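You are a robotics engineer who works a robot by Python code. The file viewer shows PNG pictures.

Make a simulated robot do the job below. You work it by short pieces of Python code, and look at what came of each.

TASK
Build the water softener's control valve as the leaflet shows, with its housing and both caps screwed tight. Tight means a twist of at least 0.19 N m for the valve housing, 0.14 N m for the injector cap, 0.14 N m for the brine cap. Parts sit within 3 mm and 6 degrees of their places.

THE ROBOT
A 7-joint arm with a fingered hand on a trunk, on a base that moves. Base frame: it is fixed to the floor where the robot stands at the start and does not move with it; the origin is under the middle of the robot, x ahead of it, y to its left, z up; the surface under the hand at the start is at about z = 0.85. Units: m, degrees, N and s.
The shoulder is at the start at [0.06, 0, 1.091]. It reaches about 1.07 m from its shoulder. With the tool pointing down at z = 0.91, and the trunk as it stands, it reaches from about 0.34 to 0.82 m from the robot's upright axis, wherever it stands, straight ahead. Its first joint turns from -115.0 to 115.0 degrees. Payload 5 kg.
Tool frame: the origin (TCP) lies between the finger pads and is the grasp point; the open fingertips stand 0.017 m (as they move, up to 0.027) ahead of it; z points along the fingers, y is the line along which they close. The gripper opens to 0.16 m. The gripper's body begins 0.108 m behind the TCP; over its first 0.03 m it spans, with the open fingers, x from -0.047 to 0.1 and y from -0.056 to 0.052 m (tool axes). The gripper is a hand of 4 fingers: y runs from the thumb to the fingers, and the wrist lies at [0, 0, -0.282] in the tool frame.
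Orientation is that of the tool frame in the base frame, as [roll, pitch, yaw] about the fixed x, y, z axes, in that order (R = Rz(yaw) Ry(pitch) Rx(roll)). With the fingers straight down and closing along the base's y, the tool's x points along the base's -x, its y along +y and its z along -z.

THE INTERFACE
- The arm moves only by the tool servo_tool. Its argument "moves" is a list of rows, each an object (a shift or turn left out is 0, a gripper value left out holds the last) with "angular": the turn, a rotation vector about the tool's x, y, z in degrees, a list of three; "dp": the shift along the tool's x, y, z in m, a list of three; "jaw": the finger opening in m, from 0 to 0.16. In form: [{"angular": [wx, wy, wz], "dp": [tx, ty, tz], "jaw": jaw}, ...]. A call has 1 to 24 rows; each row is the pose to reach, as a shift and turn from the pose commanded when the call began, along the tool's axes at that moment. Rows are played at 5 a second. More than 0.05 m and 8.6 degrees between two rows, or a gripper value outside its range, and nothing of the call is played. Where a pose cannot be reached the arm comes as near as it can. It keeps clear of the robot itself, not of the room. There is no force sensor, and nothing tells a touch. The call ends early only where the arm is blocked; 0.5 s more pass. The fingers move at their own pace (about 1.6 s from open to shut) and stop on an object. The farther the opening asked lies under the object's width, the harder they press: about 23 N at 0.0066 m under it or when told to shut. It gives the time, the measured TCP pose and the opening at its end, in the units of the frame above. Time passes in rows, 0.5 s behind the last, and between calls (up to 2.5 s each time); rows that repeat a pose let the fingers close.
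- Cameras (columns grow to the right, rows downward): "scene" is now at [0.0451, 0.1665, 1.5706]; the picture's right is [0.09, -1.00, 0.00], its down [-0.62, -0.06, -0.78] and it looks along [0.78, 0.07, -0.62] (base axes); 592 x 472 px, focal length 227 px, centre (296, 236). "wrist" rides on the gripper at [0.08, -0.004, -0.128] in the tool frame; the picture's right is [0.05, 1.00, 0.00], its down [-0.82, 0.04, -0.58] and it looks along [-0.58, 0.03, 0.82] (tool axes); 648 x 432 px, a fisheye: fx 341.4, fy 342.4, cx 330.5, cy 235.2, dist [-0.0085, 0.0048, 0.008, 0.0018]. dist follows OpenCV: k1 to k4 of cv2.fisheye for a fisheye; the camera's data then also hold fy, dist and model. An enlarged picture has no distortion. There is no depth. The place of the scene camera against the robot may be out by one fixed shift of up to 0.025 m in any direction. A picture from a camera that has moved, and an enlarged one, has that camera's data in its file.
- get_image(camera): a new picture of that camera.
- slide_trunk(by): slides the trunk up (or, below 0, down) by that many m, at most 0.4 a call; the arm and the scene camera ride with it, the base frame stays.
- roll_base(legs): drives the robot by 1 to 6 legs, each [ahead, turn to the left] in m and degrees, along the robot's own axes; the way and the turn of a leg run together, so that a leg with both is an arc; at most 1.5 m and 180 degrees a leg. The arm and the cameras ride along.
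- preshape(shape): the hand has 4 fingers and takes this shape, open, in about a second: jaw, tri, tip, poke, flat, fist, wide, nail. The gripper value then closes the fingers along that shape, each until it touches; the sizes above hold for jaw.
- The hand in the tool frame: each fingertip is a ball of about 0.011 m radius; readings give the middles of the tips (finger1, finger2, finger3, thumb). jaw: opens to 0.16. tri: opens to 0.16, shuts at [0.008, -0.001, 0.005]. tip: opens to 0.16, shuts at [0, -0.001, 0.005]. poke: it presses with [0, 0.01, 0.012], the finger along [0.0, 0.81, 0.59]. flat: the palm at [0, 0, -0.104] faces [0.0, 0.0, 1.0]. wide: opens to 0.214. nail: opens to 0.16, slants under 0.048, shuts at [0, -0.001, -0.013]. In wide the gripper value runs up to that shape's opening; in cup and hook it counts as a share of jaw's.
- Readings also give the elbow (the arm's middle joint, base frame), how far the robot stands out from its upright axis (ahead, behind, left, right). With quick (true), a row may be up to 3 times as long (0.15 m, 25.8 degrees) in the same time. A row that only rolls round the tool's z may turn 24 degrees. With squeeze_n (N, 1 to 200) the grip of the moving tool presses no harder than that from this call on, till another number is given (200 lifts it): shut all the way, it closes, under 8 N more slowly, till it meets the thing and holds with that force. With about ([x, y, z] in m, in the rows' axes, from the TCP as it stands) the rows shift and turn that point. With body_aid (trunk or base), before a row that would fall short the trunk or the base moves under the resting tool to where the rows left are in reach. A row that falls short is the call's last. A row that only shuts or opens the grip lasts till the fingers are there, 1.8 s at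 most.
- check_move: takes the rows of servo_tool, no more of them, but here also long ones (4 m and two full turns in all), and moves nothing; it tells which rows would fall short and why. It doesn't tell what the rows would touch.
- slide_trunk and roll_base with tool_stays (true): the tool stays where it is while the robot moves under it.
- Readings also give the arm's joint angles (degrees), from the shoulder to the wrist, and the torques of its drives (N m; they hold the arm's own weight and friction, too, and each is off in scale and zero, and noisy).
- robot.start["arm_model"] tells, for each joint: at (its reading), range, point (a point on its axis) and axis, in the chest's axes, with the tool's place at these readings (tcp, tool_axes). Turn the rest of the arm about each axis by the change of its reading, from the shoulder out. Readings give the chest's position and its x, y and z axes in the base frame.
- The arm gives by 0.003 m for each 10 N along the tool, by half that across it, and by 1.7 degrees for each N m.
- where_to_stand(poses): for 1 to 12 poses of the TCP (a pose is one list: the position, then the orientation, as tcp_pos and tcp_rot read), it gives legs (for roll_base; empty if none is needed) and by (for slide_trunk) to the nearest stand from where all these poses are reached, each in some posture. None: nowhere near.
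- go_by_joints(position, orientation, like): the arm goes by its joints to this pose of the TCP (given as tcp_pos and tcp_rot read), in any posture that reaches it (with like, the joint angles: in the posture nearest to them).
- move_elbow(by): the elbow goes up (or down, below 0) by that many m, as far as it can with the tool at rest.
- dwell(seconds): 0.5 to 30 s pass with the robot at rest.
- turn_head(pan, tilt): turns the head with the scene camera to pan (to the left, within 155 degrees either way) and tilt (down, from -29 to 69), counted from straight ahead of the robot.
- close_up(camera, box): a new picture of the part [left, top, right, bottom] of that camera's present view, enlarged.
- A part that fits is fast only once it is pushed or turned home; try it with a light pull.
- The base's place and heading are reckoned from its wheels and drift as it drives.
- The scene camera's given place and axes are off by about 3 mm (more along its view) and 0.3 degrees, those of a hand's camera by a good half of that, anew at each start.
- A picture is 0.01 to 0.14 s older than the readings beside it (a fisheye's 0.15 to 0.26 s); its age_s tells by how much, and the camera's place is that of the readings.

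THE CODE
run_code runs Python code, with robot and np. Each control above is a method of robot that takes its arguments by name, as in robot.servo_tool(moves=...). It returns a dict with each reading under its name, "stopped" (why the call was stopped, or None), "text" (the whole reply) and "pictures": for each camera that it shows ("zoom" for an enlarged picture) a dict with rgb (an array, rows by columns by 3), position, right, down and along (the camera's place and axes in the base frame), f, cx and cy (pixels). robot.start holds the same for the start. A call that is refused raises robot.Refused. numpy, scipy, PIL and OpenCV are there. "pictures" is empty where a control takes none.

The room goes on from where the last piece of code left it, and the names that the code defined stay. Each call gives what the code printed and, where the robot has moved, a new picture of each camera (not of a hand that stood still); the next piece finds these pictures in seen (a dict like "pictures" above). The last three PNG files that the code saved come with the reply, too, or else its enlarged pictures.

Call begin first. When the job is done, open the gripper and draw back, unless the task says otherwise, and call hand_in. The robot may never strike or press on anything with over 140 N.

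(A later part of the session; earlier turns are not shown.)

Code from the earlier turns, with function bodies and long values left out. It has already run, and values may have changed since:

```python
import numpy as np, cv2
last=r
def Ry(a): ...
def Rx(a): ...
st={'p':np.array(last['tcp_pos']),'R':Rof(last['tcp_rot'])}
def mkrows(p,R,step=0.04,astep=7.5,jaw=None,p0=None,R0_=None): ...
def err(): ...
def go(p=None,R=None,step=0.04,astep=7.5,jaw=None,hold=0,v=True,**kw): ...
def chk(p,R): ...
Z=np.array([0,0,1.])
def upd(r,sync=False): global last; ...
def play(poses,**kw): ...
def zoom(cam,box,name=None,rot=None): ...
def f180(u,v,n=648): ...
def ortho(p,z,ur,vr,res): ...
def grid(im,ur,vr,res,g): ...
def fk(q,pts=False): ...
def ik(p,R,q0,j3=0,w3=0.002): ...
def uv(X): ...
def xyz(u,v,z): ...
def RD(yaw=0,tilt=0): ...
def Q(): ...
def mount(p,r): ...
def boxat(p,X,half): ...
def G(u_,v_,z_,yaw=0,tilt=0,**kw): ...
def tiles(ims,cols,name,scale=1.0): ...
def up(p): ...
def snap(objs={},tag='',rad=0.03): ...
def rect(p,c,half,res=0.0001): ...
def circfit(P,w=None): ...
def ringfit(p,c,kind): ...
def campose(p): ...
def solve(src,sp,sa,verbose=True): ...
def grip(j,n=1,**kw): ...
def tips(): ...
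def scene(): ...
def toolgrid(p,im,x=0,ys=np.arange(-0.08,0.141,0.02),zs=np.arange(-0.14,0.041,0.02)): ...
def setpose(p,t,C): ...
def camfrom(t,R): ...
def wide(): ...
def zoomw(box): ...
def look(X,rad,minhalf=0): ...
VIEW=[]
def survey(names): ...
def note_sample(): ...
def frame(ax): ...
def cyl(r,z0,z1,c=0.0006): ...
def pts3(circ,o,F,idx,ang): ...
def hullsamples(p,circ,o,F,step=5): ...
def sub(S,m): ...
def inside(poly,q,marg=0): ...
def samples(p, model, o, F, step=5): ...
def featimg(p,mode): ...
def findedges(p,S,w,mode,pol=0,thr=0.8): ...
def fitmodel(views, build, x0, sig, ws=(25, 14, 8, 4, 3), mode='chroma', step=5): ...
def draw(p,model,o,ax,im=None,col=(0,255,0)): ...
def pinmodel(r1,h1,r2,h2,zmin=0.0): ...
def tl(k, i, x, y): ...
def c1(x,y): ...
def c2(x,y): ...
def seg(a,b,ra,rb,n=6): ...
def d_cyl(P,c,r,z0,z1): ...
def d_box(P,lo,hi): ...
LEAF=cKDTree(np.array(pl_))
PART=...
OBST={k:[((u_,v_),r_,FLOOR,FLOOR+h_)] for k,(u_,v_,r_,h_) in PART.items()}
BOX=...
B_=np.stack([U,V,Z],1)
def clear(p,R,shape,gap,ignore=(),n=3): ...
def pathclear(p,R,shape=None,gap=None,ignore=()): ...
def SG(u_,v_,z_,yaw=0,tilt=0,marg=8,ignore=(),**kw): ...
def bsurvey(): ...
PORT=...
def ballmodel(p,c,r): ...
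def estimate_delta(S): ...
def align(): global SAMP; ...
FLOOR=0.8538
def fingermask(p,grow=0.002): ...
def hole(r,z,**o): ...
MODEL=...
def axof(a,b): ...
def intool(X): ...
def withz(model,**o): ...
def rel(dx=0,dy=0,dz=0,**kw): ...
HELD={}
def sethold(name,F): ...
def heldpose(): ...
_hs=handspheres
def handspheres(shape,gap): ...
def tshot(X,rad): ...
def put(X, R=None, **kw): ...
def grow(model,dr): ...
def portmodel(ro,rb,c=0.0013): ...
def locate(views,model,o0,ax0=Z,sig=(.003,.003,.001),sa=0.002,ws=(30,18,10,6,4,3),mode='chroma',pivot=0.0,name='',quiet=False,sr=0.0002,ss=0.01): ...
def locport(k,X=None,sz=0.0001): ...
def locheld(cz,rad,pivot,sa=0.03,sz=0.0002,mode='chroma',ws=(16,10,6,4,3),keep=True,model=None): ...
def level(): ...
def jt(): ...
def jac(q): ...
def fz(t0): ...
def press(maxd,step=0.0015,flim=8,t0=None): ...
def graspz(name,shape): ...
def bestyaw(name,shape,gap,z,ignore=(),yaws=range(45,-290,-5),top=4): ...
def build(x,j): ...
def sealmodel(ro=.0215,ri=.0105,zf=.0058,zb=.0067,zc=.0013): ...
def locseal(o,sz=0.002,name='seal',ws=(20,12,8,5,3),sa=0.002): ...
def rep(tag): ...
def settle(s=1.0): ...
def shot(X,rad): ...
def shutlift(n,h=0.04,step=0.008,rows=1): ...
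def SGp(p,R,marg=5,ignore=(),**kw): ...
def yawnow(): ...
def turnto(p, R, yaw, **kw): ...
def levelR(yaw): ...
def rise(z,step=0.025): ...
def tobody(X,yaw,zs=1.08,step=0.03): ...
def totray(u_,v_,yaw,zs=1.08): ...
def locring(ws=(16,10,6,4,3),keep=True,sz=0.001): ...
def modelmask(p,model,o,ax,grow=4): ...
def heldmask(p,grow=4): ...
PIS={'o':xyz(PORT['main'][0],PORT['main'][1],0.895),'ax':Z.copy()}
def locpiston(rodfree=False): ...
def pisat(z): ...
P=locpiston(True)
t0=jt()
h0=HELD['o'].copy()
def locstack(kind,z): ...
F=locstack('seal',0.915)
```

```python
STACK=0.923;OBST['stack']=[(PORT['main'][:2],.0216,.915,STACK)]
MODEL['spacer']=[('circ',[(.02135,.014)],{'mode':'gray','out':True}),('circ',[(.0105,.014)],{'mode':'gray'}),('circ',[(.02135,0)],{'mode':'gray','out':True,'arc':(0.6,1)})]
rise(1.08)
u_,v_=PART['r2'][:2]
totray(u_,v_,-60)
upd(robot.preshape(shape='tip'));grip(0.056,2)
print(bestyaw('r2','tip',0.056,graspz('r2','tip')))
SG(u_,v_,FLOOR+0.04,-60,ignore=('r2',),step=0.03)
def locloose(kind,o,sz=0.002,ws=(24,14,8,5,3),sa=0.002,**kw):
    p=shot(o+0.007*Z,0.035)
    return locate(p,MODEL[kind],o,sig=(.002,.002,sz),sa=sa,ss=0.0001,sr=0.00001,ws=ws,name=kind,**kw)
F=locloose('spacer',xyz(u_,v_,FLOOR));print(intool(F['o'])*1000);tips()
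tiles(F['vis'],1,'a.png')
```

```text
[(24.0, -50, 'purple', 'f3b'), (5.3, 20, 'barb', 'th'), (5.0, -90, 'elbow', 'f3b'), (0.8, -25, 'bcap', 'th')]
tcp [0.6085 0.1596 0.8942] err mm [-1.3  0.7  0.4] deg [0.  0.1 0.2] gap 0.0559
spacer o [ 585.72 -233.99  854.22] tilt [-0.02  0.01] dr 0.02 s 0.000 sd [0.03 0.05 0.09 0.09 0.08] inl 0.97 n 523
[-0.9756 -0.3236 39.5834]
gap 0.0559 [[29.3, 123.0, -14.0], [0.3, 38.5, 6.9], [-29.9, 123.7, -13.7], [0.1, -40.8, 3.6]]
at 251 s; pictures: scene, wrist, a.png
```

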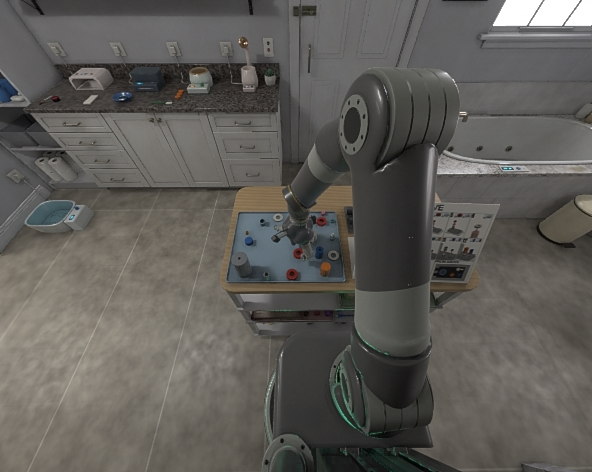

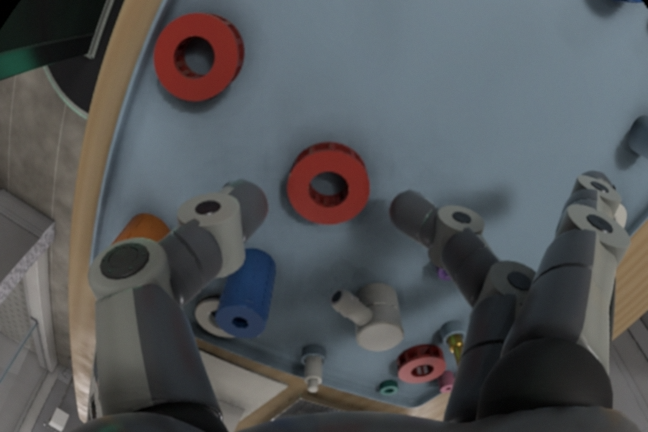

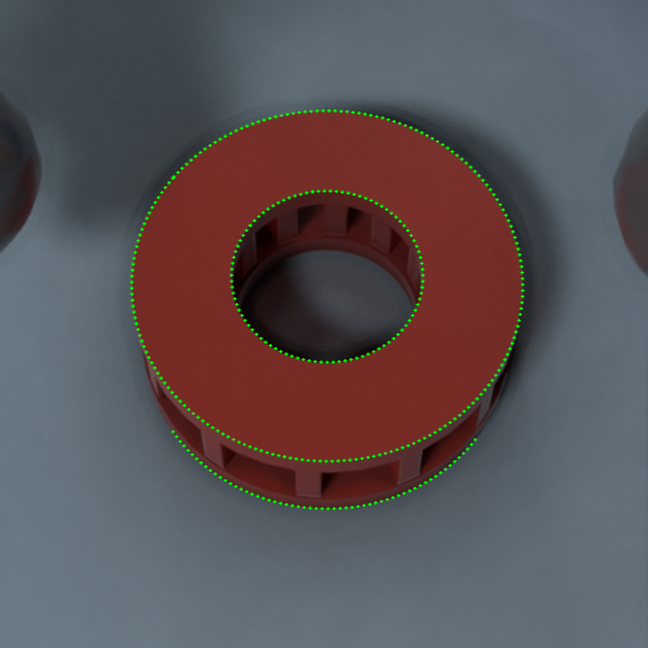

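```python
o=F['o'].copy()
grip(0.051,2)
go([o[0],o[1],o[2]+0.021],RD(-53),step=0.008,v=False);settle();t0=jt()
press(0.008,step=0.001,flim=3.5,t0=t0)
F=locloose('spacer',o);print(intool(F['o'])*1000,fz(t0));tips()
tiles(F['vis'],1,'a.png')
```

```text
down 1.0  zerr -0.3  F 0.5 gap 0.0503
down 2.0  zerr -0.6  F 0.3 gap 0.0503
down 3.0  zerr 0.2  F 3.2 gap 0.0505
down 4.0  zerr 1.1  F 3.0 gap 0.0507
down 5.0  zerr 2.1  F 5.5 gap 0.0523
spacer o [ 584.85 -233.13  852.7 ] tilt [-0.01  0.01] dr 0.02 s 0.000 sd [0.04 0.04 0.08 0.08 0.08] inl 0.98 n 521
[ 1.2095 -0.1717 17.5124] 6.534710034001856
gap 0.0504 [[30.0, 125.3, -14.3], [-0.5, 33.8, 6.0], [-30.5, 124.1, -14.4], [0.2, -38.4, 4.2]]
at 257 s; pictures: scene, wrist, a.png
```

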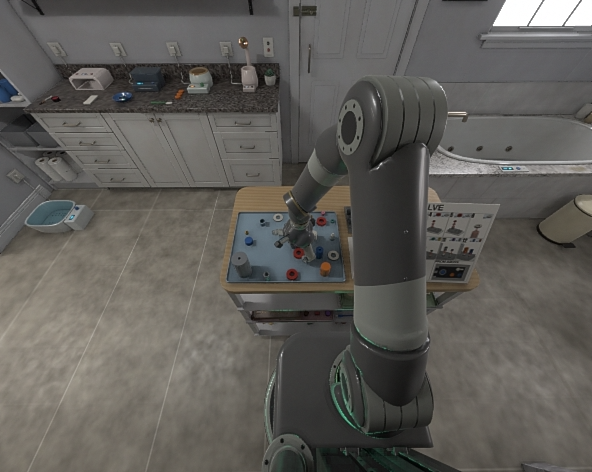

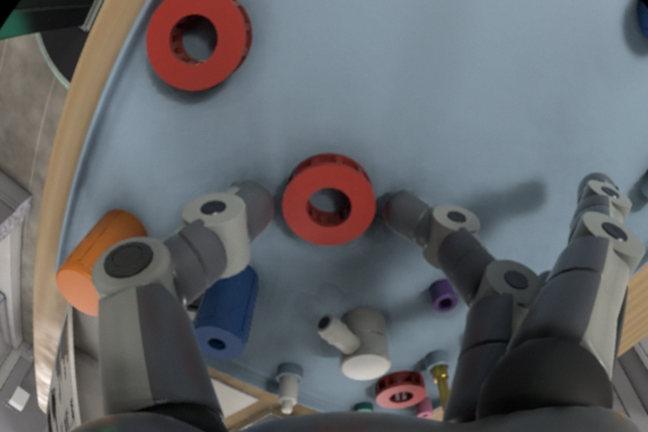

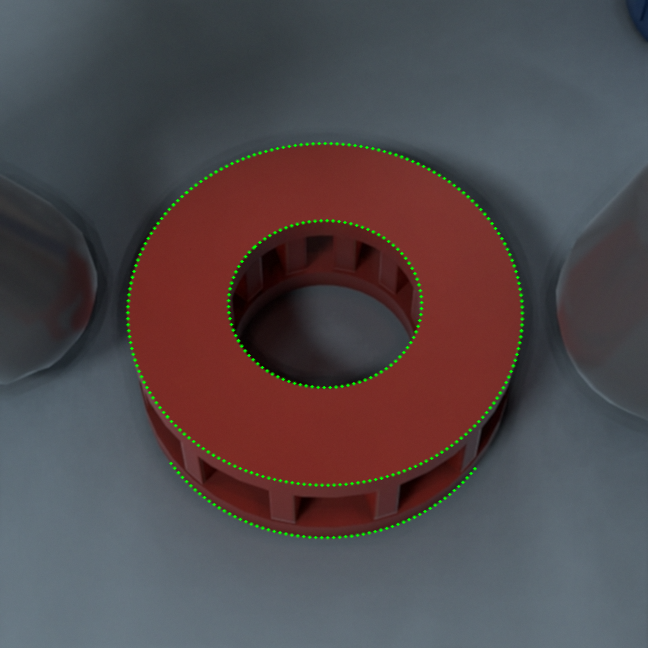

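```python
go(st['p']+0.0035*Z,v=False,hold=1)
F=locloose('spacer',o);print(intool(F['o'])*1000)
go(F['o']+0.0178*Z,v=False,hold=2)
F=locloose('spacer',o);print(intool(F['o'])*1000)
sethold('spacer',F);del OBST['r2']
shutlift(6,0.048);tips();ringocc=None
F=locring(ws=(30,20,12,8,5,3),sz=0.002);print(np.degrees(HELD['ax'][:2]),HELD['o']*1000)
tiles(F['vis'],1,'a.png')
```

```text
spacer o [ 584.85 -233.14  855.3 ] tilt [-0.05 -0.01] dr 0.02 s 0.000 sd [0.04 0.04 0.08 0.08 0.08] inl 0.98 n 525
[ 1.2013 -0.1832 18.4158]
spacer o [ 585.22 -233.18  854.73] tilt [-0.06 -0.01] dr 0.02 s 0.000 sd [0.04 0.04 0.08 0.08 0.08] inl 0.98 n 522
[-0.2585  0.2755 18.3758]
gap 0.0378 [[29.9, 96.4, 3.1], [-0.1, 27.8, 6.2], [-30.3, 94.8, 3.9], [-0.1, -32.8, 3.5]]
spacer o [ 584.82 -234.41  902.67] tilt [-3.41  3.57] dr -0.00 s 0.000 sd [0.06 0.07 0.14 0.22 0.18] inl 0.51 n 391
[ 4.8822 -0.5733] [-0.9964 -0.7874 18.4326]
at 264 s; pictures: scene, wrist, a.png
```

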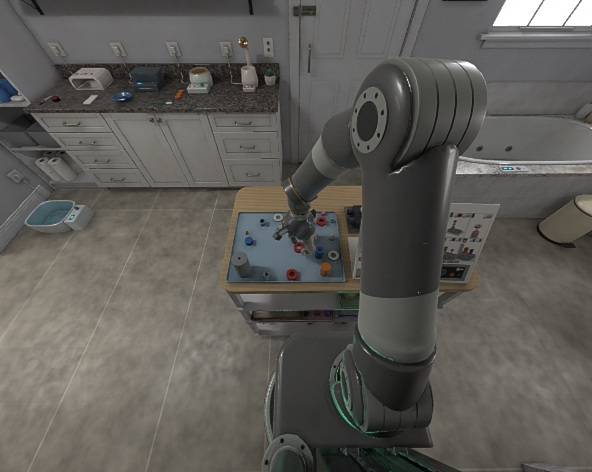

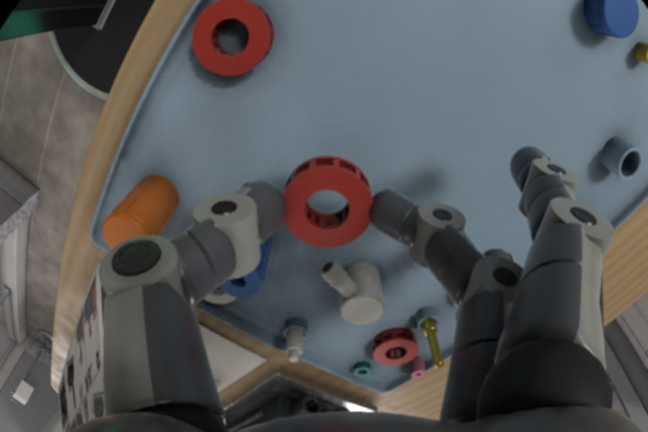

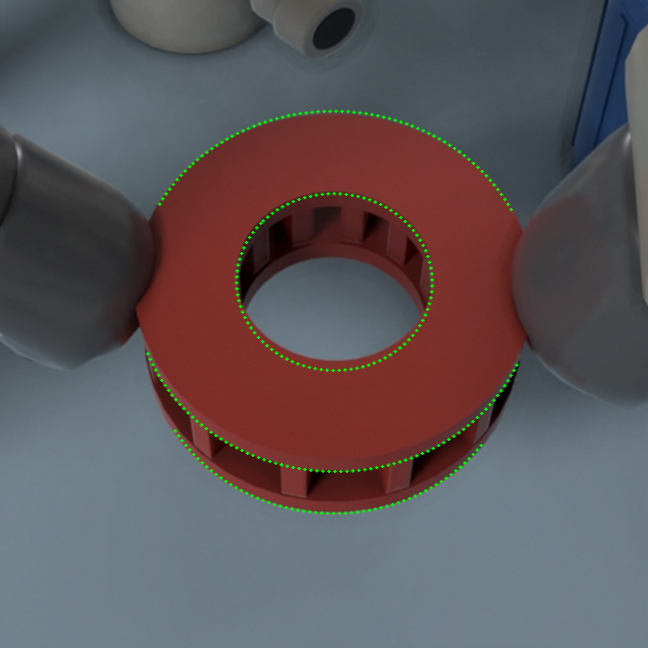

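```python
MODEL['spacer']=[('circ',[(.02135,.014)],{'mode':'chroma','out':True,'arc':(-1,-0.1)}),('circ',[(.0105,.014)],{'mode':'gray'}),('circ',[(.02135,0)],{'mode':'chroma','out':True,'arc':(0.5,1)})]
HELD.update(o=np.array([-0.0002,0,0.0184]),ax=np.array([0,0,-1.]))
F=locring(ws=(14,8,5,3),sz=0.002);print(np.degrees(HELD['ax'][:2]),HELD['o']*1000)
tiles(F['vis'],1,'a.png')
```

```text
spacer o [ 584.51 -234.02  902.89] tilt [-0.76  0.11] dr -0.01 s 0.000 sd [0.04 0.05 0.09 0.17 0.16] inl 0.99 n 344
[ 0.5445 -0.5357] [-0.4948 -0.8    18.2071]
at 264 s; pictures: a.png
```

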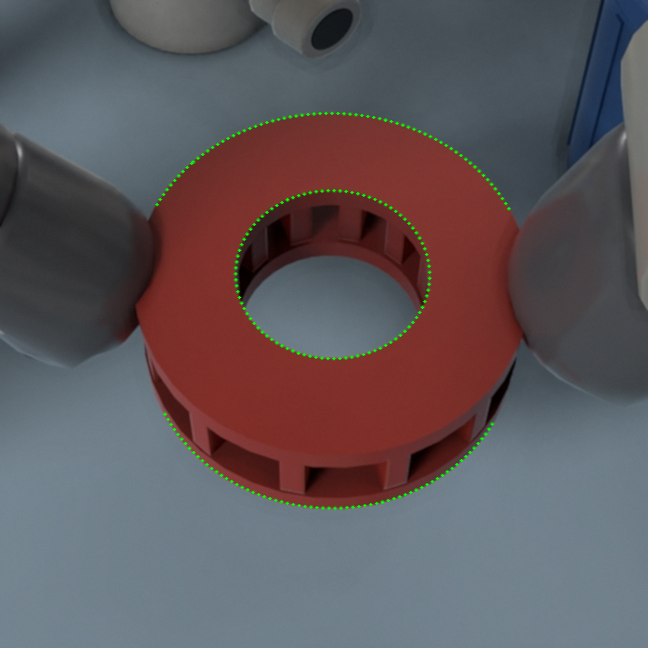

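```python
def ring_approach(yaw=-60):
    global ringocc
    ringocc=None
    tobody(pisat(1.0),yaw)
    put(pisat(1.045),step=0.02,v=False)
    F=locring();P=locpiston();vis=F['vis']+P['vis']
    put(pisat(1.03),level(),step=0.015,v=False);put(pisat(0.993),step=0.012,v=False)
    for it in range(3):
        ringocc=([('sil',cyl(.0045,.094,.127))],PIS['o'],PIS['ax'])
        F=locring();P=locpiston(True);off=uv(F['o']-pisat(F['o'][2]));print('offset',off*1000,'tilt',np.degrees(F['x'][3:5]))
        if np.linalg.norm(off)<0.0006: break
        put(F['o']-0.8*xyz(*off)+(0.992-F['o'][2])*Z,level(),v=False)
    tiles(vis+F['vis']+P['vis'],2,'a.png',0.7)
ring_approach()
```

```text
spacer o [ 764.19 -516.75 1045.57] tilt [ 0.83 -0.52] dr 0.00 s 0.000 sd [0.04 0.05 0.1  0.18 0.16] inl 0.97 n 347
piston o [ 763.75 -515.25  895.02] tilt [ 0.15 -0.88] dr 0.03 s 0.001 sd [0.31 0.44 0.2  0.34 0.49] inl 0.72 n 46
spacer o [ 764.03 -516.86  992.98] tilt [ 0.06 -0.01] dr 0.01 s -0.000 sd [0.04 0.06 0.12 0.2  0.22] inl 0.86 n 298
piston o [ 763.78 -515.24  895.01] tilt [ 0.09 -0.3 ] dr 0.14 s 0.001 sd [0.47 0.47 0.2  0.25 0.26] inl 0.75 n 51
offset [ 0.0869 -1.0961  0.    ] tilt [ 0.0586 -0.0129]
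spacer o [ 763.96 -516.01  991.97] tilt [0.03 0.06] dr 0.01 s -0.000 sd [0.04 0.06 0.12 0.19 0.22] inl 0.89 n 298
piston o [ 763.66 -515.08  895.01] tilt [ 0.21 -0.67] dr 0.15 s 0.000 sd [0.44 0.47 0.2  0.24 0.26] inl 0.85 n 53
offset [-0.0536  0.2012  0.    ] tilt [0.0317 0.0596]
at 277 s; pictures: scene, wrist, a.png
```

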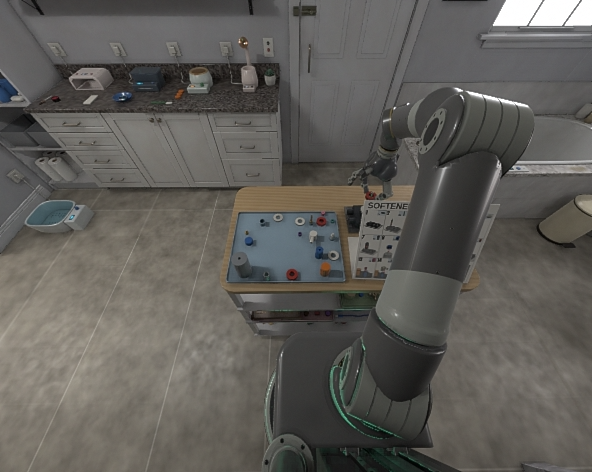

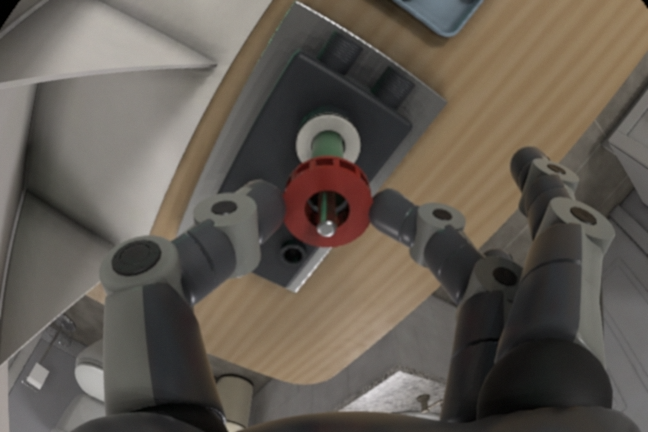

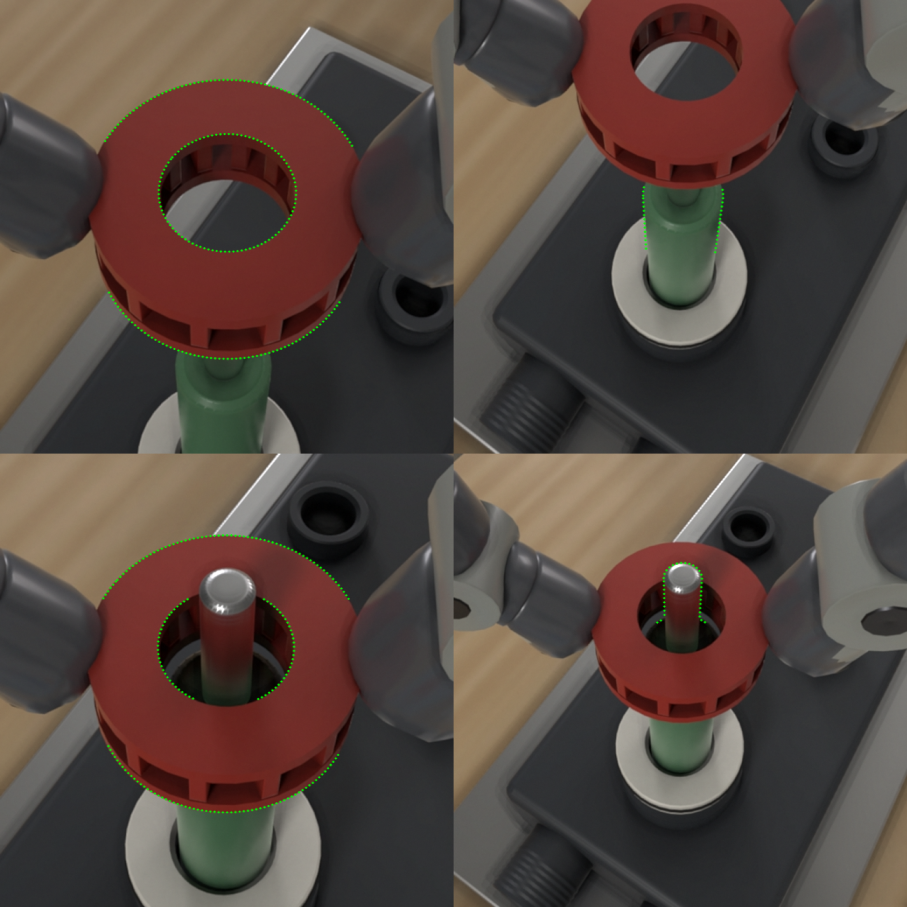

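```python
def ring_down(contact=True,zrel=None):
    global ringocc
    t0=jt();h0=HELD['o'].copy();o,_=heldpose()
    for z in (0.987,0.984,0.978):
        put([o[0],o[1],z],step=0.002,v=False,hold=1);f=fz(t0);print('z',z,'F %.1f'%f)
        if f>3.5: raise RuntimeError('blocked')
    ringocc=(MODEL['piston'][1:]+[('sil',cyl(.0102,.088,.094))],PIS['o'],PIS['ax'])
    F=locring();print('slip',(HELD['o']-h0)*1000,np.degrees(HELD['ax'][:2]))
    if np.linalg.norm(HELD['o']-h0)>0.002: tiles(F['vis'],1,'a.png');raise RuntimeError('slip')
    z=max(STACK+0.004,zrel or 0);X=xyz(*PORT['main'][:2],z)*0.5+0.5*pisat(z)
    if z<0.977: put(X,step=0.008,v=False)
    settle();print('F %.1f'%fz(t0))
    if contact:
        t0=jt();d=press(0.009,step=0.001,flim=4,t0=t0);f=fz(t0)
        zc=heldpose()[0][2]+f*0.0003;print('contact z %.1f expected %.1f'%(zc*1000,STACK*1000))
        go(st['p']+f*0.00025*Z,v=False)
    return F
F=ring_down()
tiles(F['vis'],1,'a.png')
```

```text
z 0.987 F -0.1
z 0.984 F -0.3
z 0.978 F 0.1
spacer o [ 764.12 -516.23  977.67] tilt [-0.38  0.97] dr 0.01 s -0.000 sd [0.04 0.06 0.12 0.36 0.4 ] inl 0.92 n 229
slip [-0.2643  0.0229  0.3352] [0.675  0.1242]
F -0.5
down 1.0  zerr 0.4  F 0.6 gap 0.0379
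down 2.0  zerr -0.3  F -0.2 gap 0.0379
down 3.0  zerr 0.8  F -0.0 gap 0.0379
down 4.0  zerr 1.4  F 3.3 gap 0.0379
down 5.0  zerr 2.4  F 4.5 gap 0.0381
contact z 923.4 expected 923.0
at 286 s; pictures: scene, wrist, a.png
```

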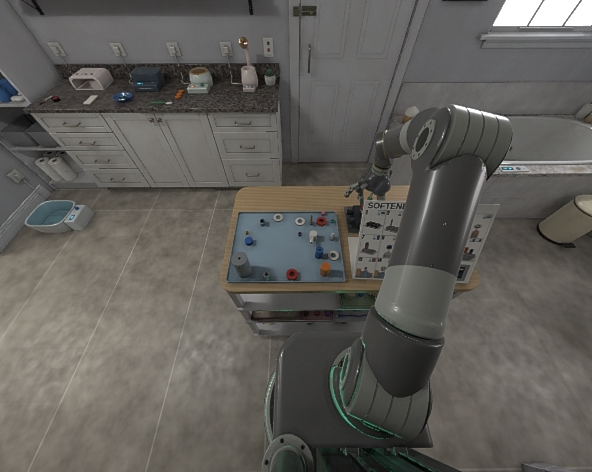

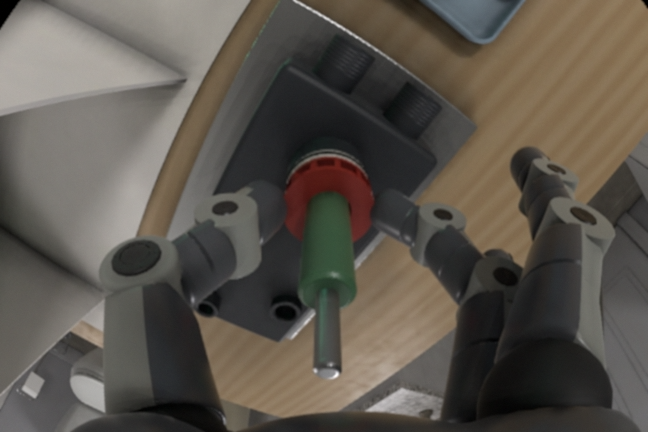

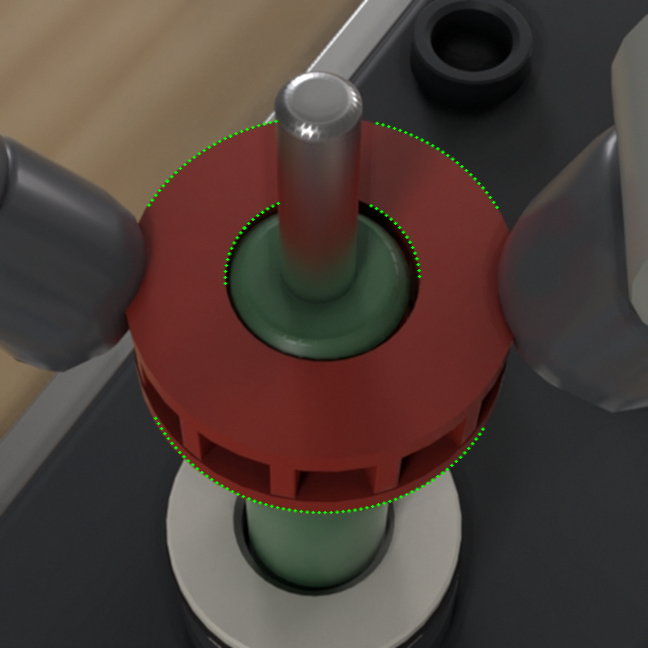

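```python
def release(gap,up=0.02):
    grip(gap,2);HELD.clear();go(st['p']+up*Z,step=0.008,v=False)
def setstack(z):
    global STACK
    STACK=z;OBST['stack']=[(PORT['main'][:2],.0216,.915,STACK)]
def shape(s,gap):
    if last['shape']!=s: upd(robot.preshape(shape=s))
    grip(gap,2)
def ring_ready(name,yaw,R=None):
    kind='seal' if name[0]=='s' else 'spacer';sh,gap,zt=('nail',0.048,-0.0020) if kind=='seal' else ('tip',0.051,0.0178)
    u_,v_=PART[name][:2];R=RD(yaw) if R is None else R
    totray(u_,v_,yaw);shape(sh,gap)
    SGp(xyz(u_,v_,FLOOR+zt+0.022),R,marg=2,ignore=(name,),step=0.03,v=False);Q()
    F=locloose(kind,xyz(u_,v_,FLOOR+0.0007));o=F['o']
    print(clear(o+zt*Z,R,sh,gap,(name,),4))
    go(o+(zt+0.002)*Z,step=0.007,v=False)
    for it in range(3):
        F=locloose(kind,o);o=F['o'];e=intool(o);print(e*1000)
        if abs(e[0])<0.0005 and abs(e[1])<0.0009: break
        go([o[0],o[1],o[2]+zt+0.002],v=False)
    go([st['p'][0],st['p'][1],o[2]+zt-0.0003],v=False,hold=2)
    F=locloose(kind,o);print('ready',intool(F['o'])*1000);tips();tiles(F['vis'],1,'a.png');sethold(kind,F);HELD['part']=name
    return F
def ring_lift(n=6):
    global ringocc
    OBST.pop(HELD['part'],None);shutlift(n,0.048);tips();ringocc=None
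    if HELD['name']=='seal': HELD['o']=HELD['o']+[0,0,0.002]
    F=locring(ws=(30,20,12,8,5,3) if HELD['name']=='seal' else (16,10,6,3),sz=0.002);print(np.degrees(HELD['ax'][:2]),HELD['o']*1000);tiles(F['vis'],1,'b.png')
release(0.054);setstack(0.937)
rise(1.08)
print(bestyaw('s3','nail',0.048,graspz('s3','nail')))
F=ring_ready('s3',30)
```

```text
[(8.9, 30, 's4', 'f3b'), (-3.4, -65, 'rimF', 'f2'), (-3.4, -110, 'rimF', 'f2'), (-4.4, -285, 'rimF', 'th')]
q [6.1, 52.7, 25.9, 86.7, -43.0, 55.2, -104.3] elbow [ 0.471  -0.3825  1.3974]
seal o [ 749.91 -239.24  855.01] tilt [-0.1  -0.07] dr 0.01 s -0.000 sd [0.06 0.04 0.12 0.09 0.09] inl 0.92 n 390
[(9.2, 's4', 'f3b'), (10.3, 'cups', 'th'), (12.3, 'rimF', 'th'), (14.6, 'stem', 'th')]
seal o [ 749.83 -240.16  854.96] tilt [-0.12 -0.11] dr 0.01 s -0.000 sd [0.06 0.04 0.11 0.09 0.09] inl 0.89 n 384
[ 0.5269 -0.7605  0.0543]
seal o [ 749.66 -240.14  855.  ] tilt [-0.12 -0.1 ] dr 0.01 s -0.000 sd [0.06 0.04 0.11 0.09 0.09] inl 0.90 n 383
[ 0.1342  0.1068 -0.0454]
seal o [ 749.68 -240.3   854.33] tilt [-0.13 -0.08] dr 0.01 s -0.000 sd [0.06 0.04 0.11 0.09 0.09] inl 0.87 n 379
ready [ 0.1951 -0.0473 -1.63  ]
gap 0.0487 [[30.1, 122.3, -11.8], [0.4, 35.4, -11.8], [-29.8, 123.7, -15.0], [-0.8, -36.9, -14.6]]
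at 307 s; pictures: scene, wrist, a.png
```

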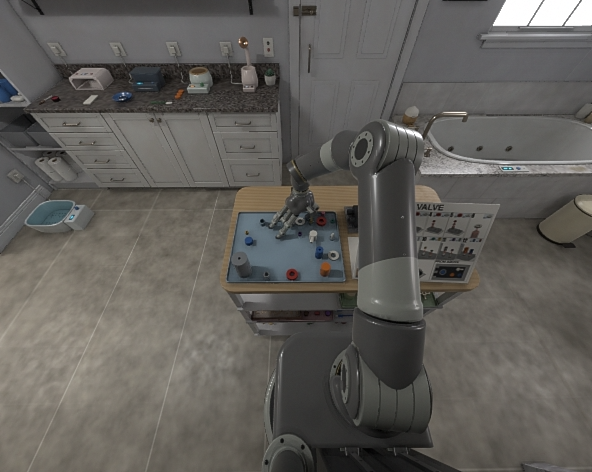

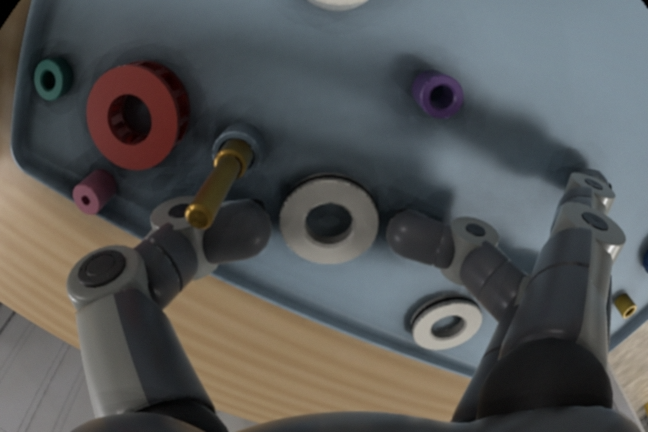

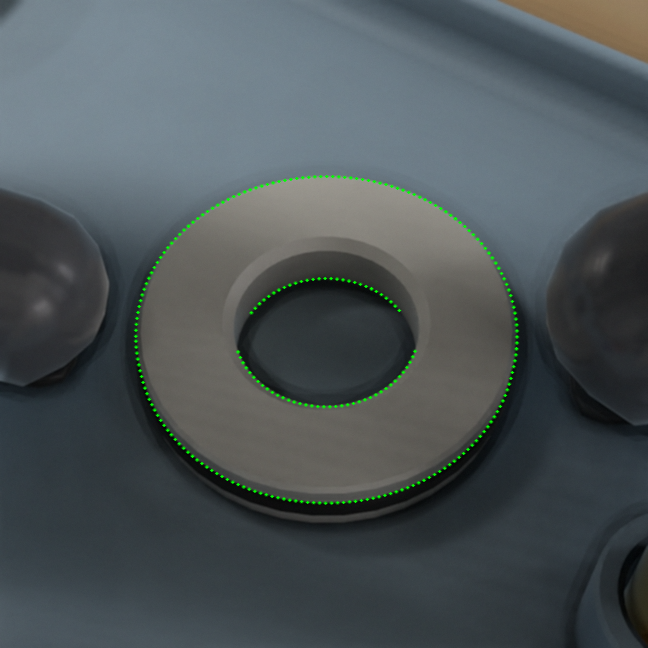

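```python
ring_lift(6)
```

```text
gap 0.0341 [[29.7, 98.3, 3.3], [-0.5, 26.9, -12.3], [-29.3, 100.2, 3.2], [0.0, -30.8, -13.0]]
seal o [ 749.45 -240.58  900.28] tilt [ 5.21 -5.13] dr -0.00 s 0.000 sd [0.12 0.08 0.24 0.22 0.2 ] inl 0.80 n 235
[-1.9344 -6.9949] [ 0.5372 -0.1753  0.427 ]
at 310 s; pictures: scene, wrist, b.png
```

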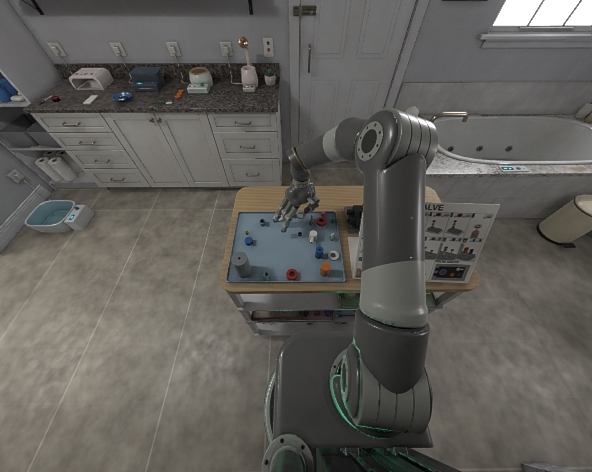

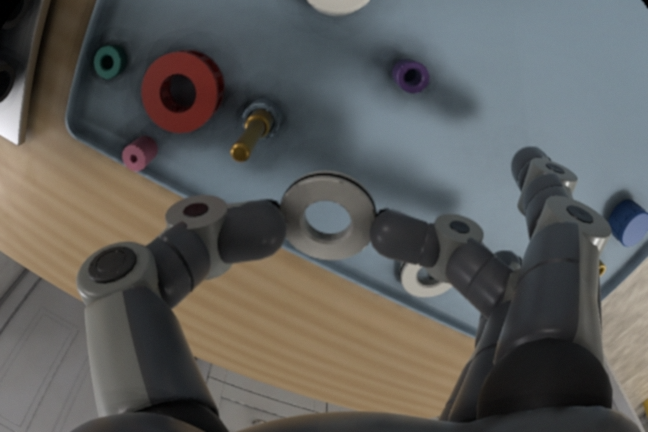

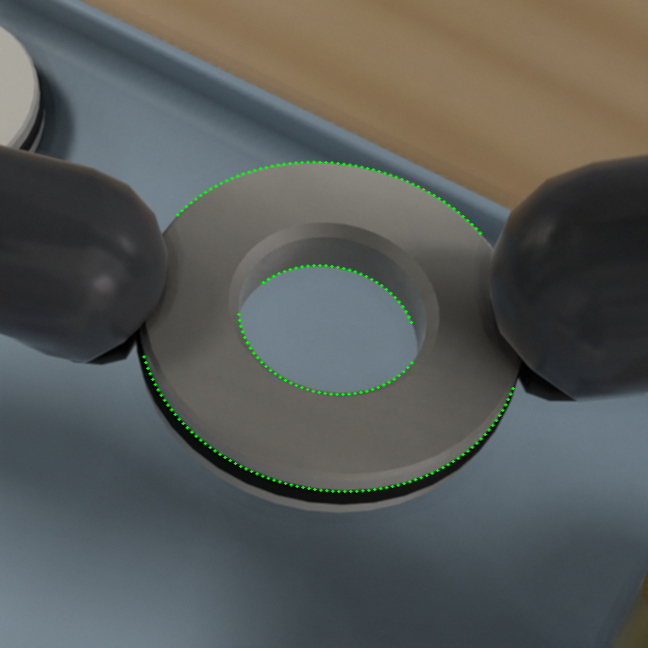

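```python
MODEL['seal']=[(m[0],m[1],{**m[2],'pol':0}) for m in MODEL['seal']]
ring_approach()
```

```text
seal o [ 764.33 -516.55 1044.92] tilt [1.88 0.54] dr 0.01 s -0.000 sd [0.06 0.13 0.21 0.18 0.19] inl 0.80 n 300
piston o [ 764.04 -514.95  895.02] tilt [ 0.34 -0.97] dr 0.06 s 0.002 sd [0.31 0.45 0.2  0.24 0.36] inl 1.00 n 52
seal o [ 764.63 -516.81  992.78] tilt [0.13 0.38] dr 0.01 s -0.000 sd [0.07 0.13 0.21 0.18 0.21] inl 0.87 n 235
piston o [ 764.13 -514.96  895.02] tilt [-0.16 -0.53] dr 0.10 s 0.001 sd [0.41 0.43 0.2  0.24 0.27] inl 0.77 n 53
offset [ 0.7607 -0.9506  0.    ] tilt [0.1275 0.3795]
seal o [ 764.04 -516.02  992.05] tilt [-0.05 -0.  ] dr 0.01 s -0.000 sd [0.06 0.13 0.21 0.18 0.21] inl 0.84 n 240
piston o [ 764.33 -514.8   895.02] tilt [-0.01 -0.62] dr 0.07 s 0.000 sd [0.44 0.46 0.2  0.25 0.26] inl 0.75 n 55
offset [-0.272  -0.1691  0.    ] tilt [-0.0479 -0.001 ]
at 323 s; pictures: scene, wrist, a.png
```

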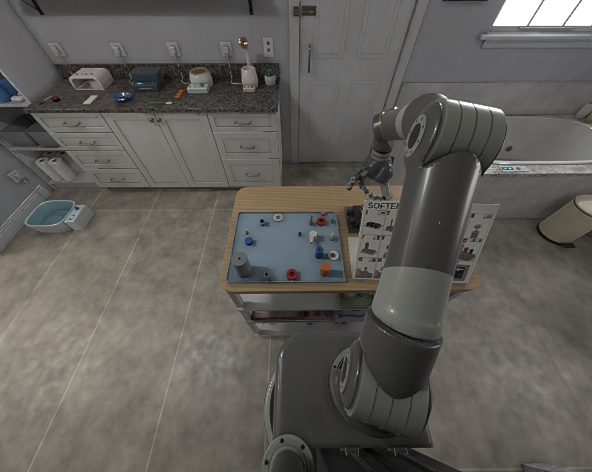

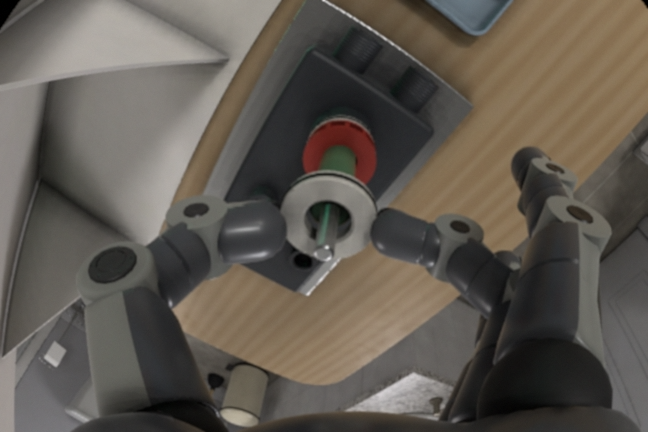

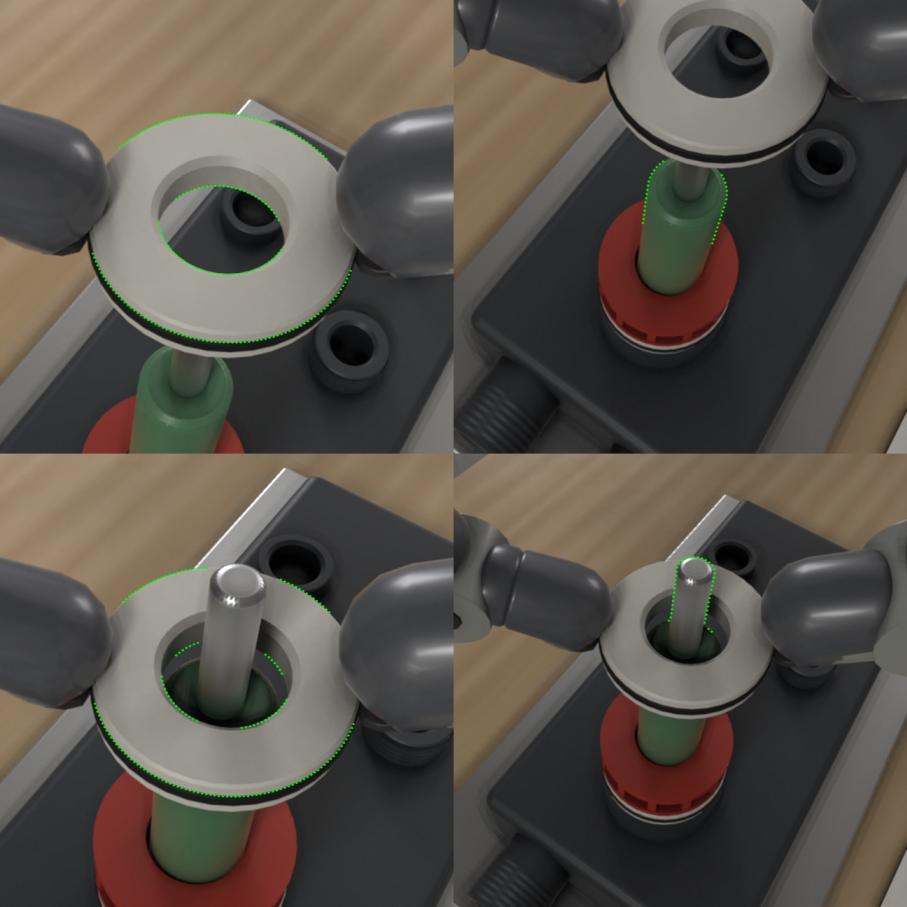

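```python
F=ring_down();release(0.048,0.03);setstack(0.945)
F=locstack('seal',0.937);tiles(F['vis'],1,'a.png')
rise(1.08)
for k in ('r1','r3'): print(k,bestyaw(k,'tip',0.051,graspz(k,'tip')))
for k in ('s4','s1'): print(k,bestyaw(k,'nail',0.048,graspz(k,'nail')))
```

```text
z 0.987 F -0.3
z 0.984 F -0.7
z 0.978 F -0.8
seal o [ 764.03 -516.01  978.01] tilt [-0.07  0.17] dr 0.00 s 0.000 sd [0.07 0.13 0.21 0.2  0.21] inl 0.98 n 177
slip [ 0.0088 -0.0066 -0.0106] [-1.9643 -4.7845]
F -1.0
down 1.0  zerr -0.4  F 0.3 gap 0.034
down 2.0  zerr 0.4  F 0.1 gap 0.034
down 3.0  zerr 1.3  F 3.2 gap 0.034
down 4.0  zerr 0.5  F 4.7 gap 0.0343
contact z 938.4 expected 937.0
seal o [ 763.12 -515.11  940.13] tilt [1.33 1.48] dr 0.00 s 0.000 sd [0.08 0.17 0.26 0.35 0.36] inl 0.68 n 248
r1 [(2.5, 10, 'screen', 'f3b'), (0.9, -25, 'screen', 'f1b'), (0.9, -205, 'rimN', 'f2'), (-3.8, -145, 'bcap', 'f1')]
r3 [(6.7, -40, 'rimF', 'f1b'), (3.6, -70, 'rimF', 'f1b'), (1.1, -130, 'pink', 'f2'), (-2.8, -215, 'rimR', 'f3b')]
s4 [(7.2, -190, 'rimF', 'f1b'), (2.6, -15, 'rimF', 'f3b'), (-4.6, -220, 'rimF', 'th'), (-4.9, -245, 'rimF', 'th')]
s1 [(-4.0, -85, 'rimR', 'f3b'), (-4.9, 25, 'rimR', 'th'), (-5.7, -140, 'rimR', 'f2'), (-9.9, -45, 'barb', 'f1b')]
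at 337 s; pictures: scene, wrist, a.png
```

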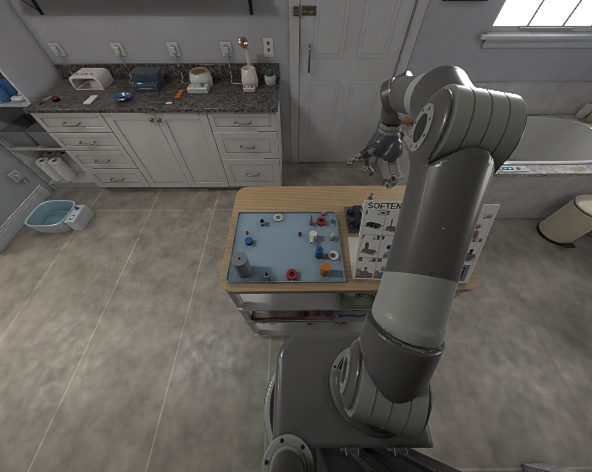

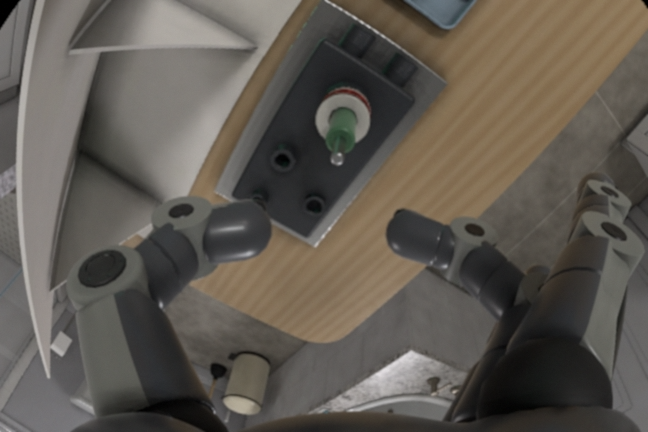

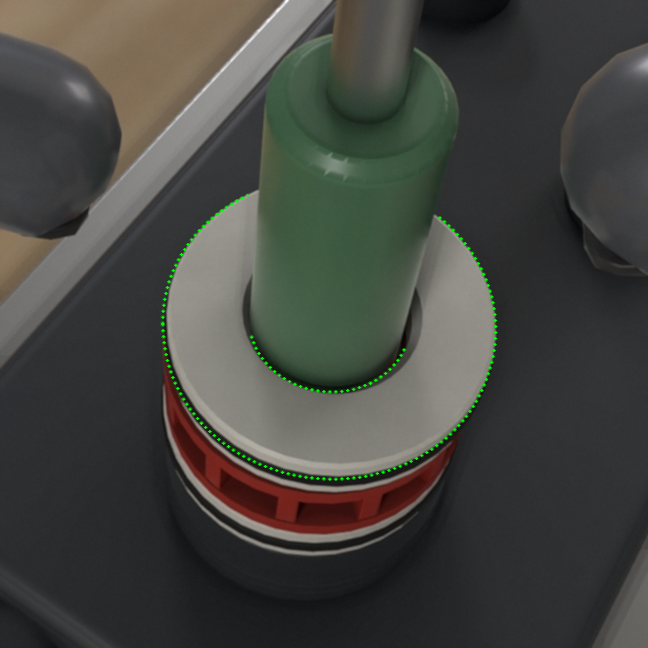

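```python
def rectg(p,c,half,res=0.0002):
    im,n=rect(p,c,half,res);im=im.copy()
    for k in range(-int(half/0.01),int(half/0.01)+1):
        q=int(round(n-k*0.01/res));cv2.line(im,(q,0),(q,6),(255,255,0),1);cv2.line(im,(0,q),(6,q),(255,255,0),1)
    cv2.line(im,(n,0),(n,2*n),(255,255,0),1);cv2.line(im,(0,n),(2*n,n),(255,255,0),1);return im
ims=[]
for zz_ in (0.860,):
    for k,c in (('pink',(0.805,-0.347)),('teal',(0.755,-0.40)),('screen',(0.468,-0.116))):
        for j in (0,2,3):
            ims.append(rectg(VIEW[j]['z'][k],xyz(*c,zz_),0.03,0.00015))
tiles(ims,3,'a.png')
```

```text
at 337 s; pictures: a.png
```

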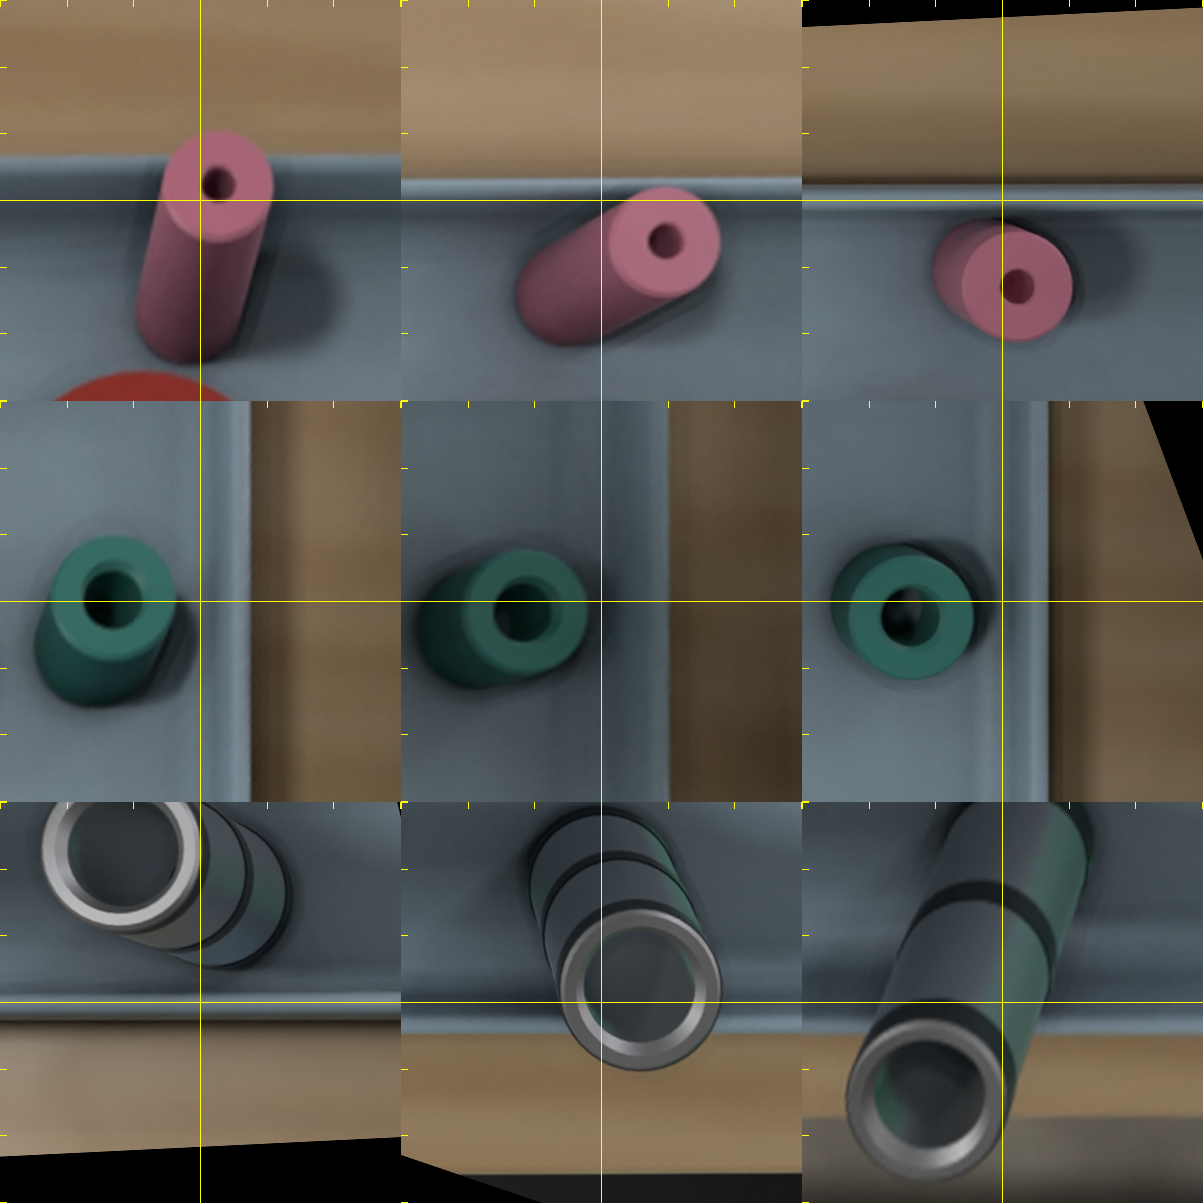

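```python
BOX.update({'rimR':([.4646,-.4048,.85],[.807,-.401,.863]),'rimL':([.4646,.034,.85],[.807,.039,.863]),'rimF':([.8032,-.4048,.85],[.807,.039,.863]),'rimN':([.4646,-.4048,.85],[.4685,.039,.863])})
def handspheres(shape,gap,b=True):
    S,lab=_hs(shape,gap);S=S.copy()
    for n_,r_ in (('f2',.0105),('f1',.011),('f3',.011),('th',.013)): S[np.argmax(lab==n_),3]=r_
    if not b: return S,lab
    ex=[];el=[]
    for x,name in ((30,'f1'),(-30,'f3')):
        if shape=='jaw' or (shape=='tri' and x>0): continue
        L=seg((x,93,5),(x,92,-20),11,13,4)+seg((x,92,-20),(x,84,-58),13,13)+seg((x,84,-58),(x,40,-105),13,14)+[np.array([x,104,-1,11]),np.array([x,115,-7,11])]
        ex+=L;el+=[name+'b']*len(L)
    return np.vstack([S,np.array(ex)/1000]),np.r_[lab,el]
def clear(p,R,shape,gap,ignore=(),n=3,b=True):
    S,lab=handspheres(shape,gap,b);P=(p+S[:,:3]@R.T)@B_;out=[]
    def add(name,d):
        d=d-S[:,3];i=np.argmin(d);out.append((round(float(d[i])*1000,1),name,str(lab[i])))
    add('leaf',LEAF.query(P)[0]-0.002)
    for k,L in OBST.items():
        if k not in ignore: add(k,np.min([d_cyl(P,*c) for c in L],0))
    for k,(lo,hi) in BOX.items():
        if k not in ignore: add(k,d_box(P,lo,hi))
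    return sorted(out)[:n]
def pathclear(p,R,shape=None,gap=None,ignore=()):
    shape=shape or last['shape'];gap=last['finger_gap'] if gap is None else gap
    return min(clear(a,b,shape,gap,ignore,1,b=bool(HELD))[0] for a,b,_ in mkrows(p,R,0.01,4))
def pickclear(name,shape,gap,z,R,ignore=()):
    u_,v_=PART[name][:2];g2=2*PART[name][2]-(0.009 if shape=='nail' else 0.004)
    return min(clear(xyz(u_,v_,z+dz),R,shape,g,(name,)+tuple(ignore),1,b)[0] for dz,g,b in((0,gap,False),(0,g2,False),(0.015,gap,False),(0.015,g2,True),(0.03,gap,True),(0.06,gap,True),(0.1,gap,True)))
def bestyaw(name,shape,gap,z,ignore=(),yaws=range(45,-290,-5),top=4,roll=0,pitch=0):
    out=[]
    for yaw in yaws:
        c=pickclear(name,shape,gap,z,RD(yaw,pitch)@Rx(roll),ignore);out.append((c[0],yaw,c[1],c[2]))
    res=[]
    for o in sorted(out,reverse=True):
        if all(abs(o[1]-r[1])>20 for r in res): res.append(o)
    return res[:top]
for k in ('r1','r3'): print(k,bestyaw(k,'tip',0.051,FLOOR+.0185))
for k in ('s4','s1'): print(k,bestyaw(k,'nail',0.048,FLOOR-.0012));print(k,'tip',bestyaw(k,'tip',0.051,FLOOR+.018))
for k,g in (('teal',.026),('pink',.024),('yellow',.024),('purple',.026)): print(k,bestyaw(k,'nail',g,FLOOR-.0012));print(k,'tip',bestyaw(k,'tip',g,FLOOR+.018))
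```

```text
r1 [(4.1, 5, 'screen', 'f1b'), (0.0, -175, 'orange', 'f1'), (-0.1, -205, 'rimN', 'f2'), (-1.4, -25, 'rimN', 'th')]
r3 [(11.3, -40, 'rimF', 'f1'), (8.2, -245, 'pink', 'th'), (5.4, -65, 'rimF', 'f2'), (3.1, -215, 'throat', 'f3b')]
s4 [(6.4, -190, 'rimF', 'f1b'), (3.4, -15, 'rimF', 'f2'), (-6.6, 10, 'cups', 'f2'), (-7.6, -215, 'purple', 'f3')]
s4 tip [(11.8, -190, 'rimF', 'th'), (10.2, -10, 'cups', 'f1b'), (-0.9, -165, 'cups', 'th'), (-1.6, -35, 'rimF', 'f2')]
s1 [(-2.9, -85, 'throat', 'f2'), (-9.2, -140, 'leaf', 'f3'), (-9.4, 25, 'rimR', 'th'), (-9.4, -45, 'barb', 'f1b')]
s1 tip [(3.9, -90, 'throat', 'f2'), (-7.3, -130, 'orange', 'th'), (-7.9, -45, 'barb', 'f1b'), (-8.2, 30, 'rimR', 'th')]
teal [(-6.0, -105, 'rimF', 'f2'), (-6.3, -75, 'rimR', 'th'), (-6.7, -285, 'rimF', 'th'), (-7.6, -245, 'rimR', 'f2')]
teal tip [(4.4, -90, 'rimR', 'th'), (2.3, -275, 'rimR', 'th'), (-2.2, -250, 'throat', 'f3b'), (-5.2, -65, 'rimR', 'th')]
pink [(-3.4, 0, 'rimR', 'th'), (-8.8, -40, 'rimF', 'f2'), (-8.9, -65, 'rimF', 'f2'), (-9.4, 35, 'rimF', 'th')]
pink tip [(-2.0, 0, 'rimF', 'th'), (-6.9, -255, 'rimF', 'th'), (-7.1, -75, 'rimF', 'f2'), (-7.6, -25, 'rimF', 'f2')]
yellow [(-2.4, -145, 'rimL', 'th'), (-2.4, -215, 'rimL', 'th'), (-3.0, -110, 'cups', 'f3b'), (-3.7, 30, 'rimL', 'f2')]
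yellow tip [(10.4, -195, 'rimL', 'th'), (9.1, 30, 'rimL', 'f2'), (7.4, -20, 'rimL', 'f2'), (6.4, -140, 'cups', 'f1b')]
purple [(22.3, -275, 'stem', 'th'), (8.1, 25, 'elbow', 'th'), (-2.9, -235, 'barb', 'f2'), (-7.2, -55, 'rimF', 'f3')]
purple tip [(23.0, -275, 'stem', 'th'), (10.9, -70, 'rimF', 'f3'), (10.8, -95, 'rimF', 'f3'), (9.6, 30, 'stem', 'th')]
at 337 s; pictures: none, as the robot has not moved
```

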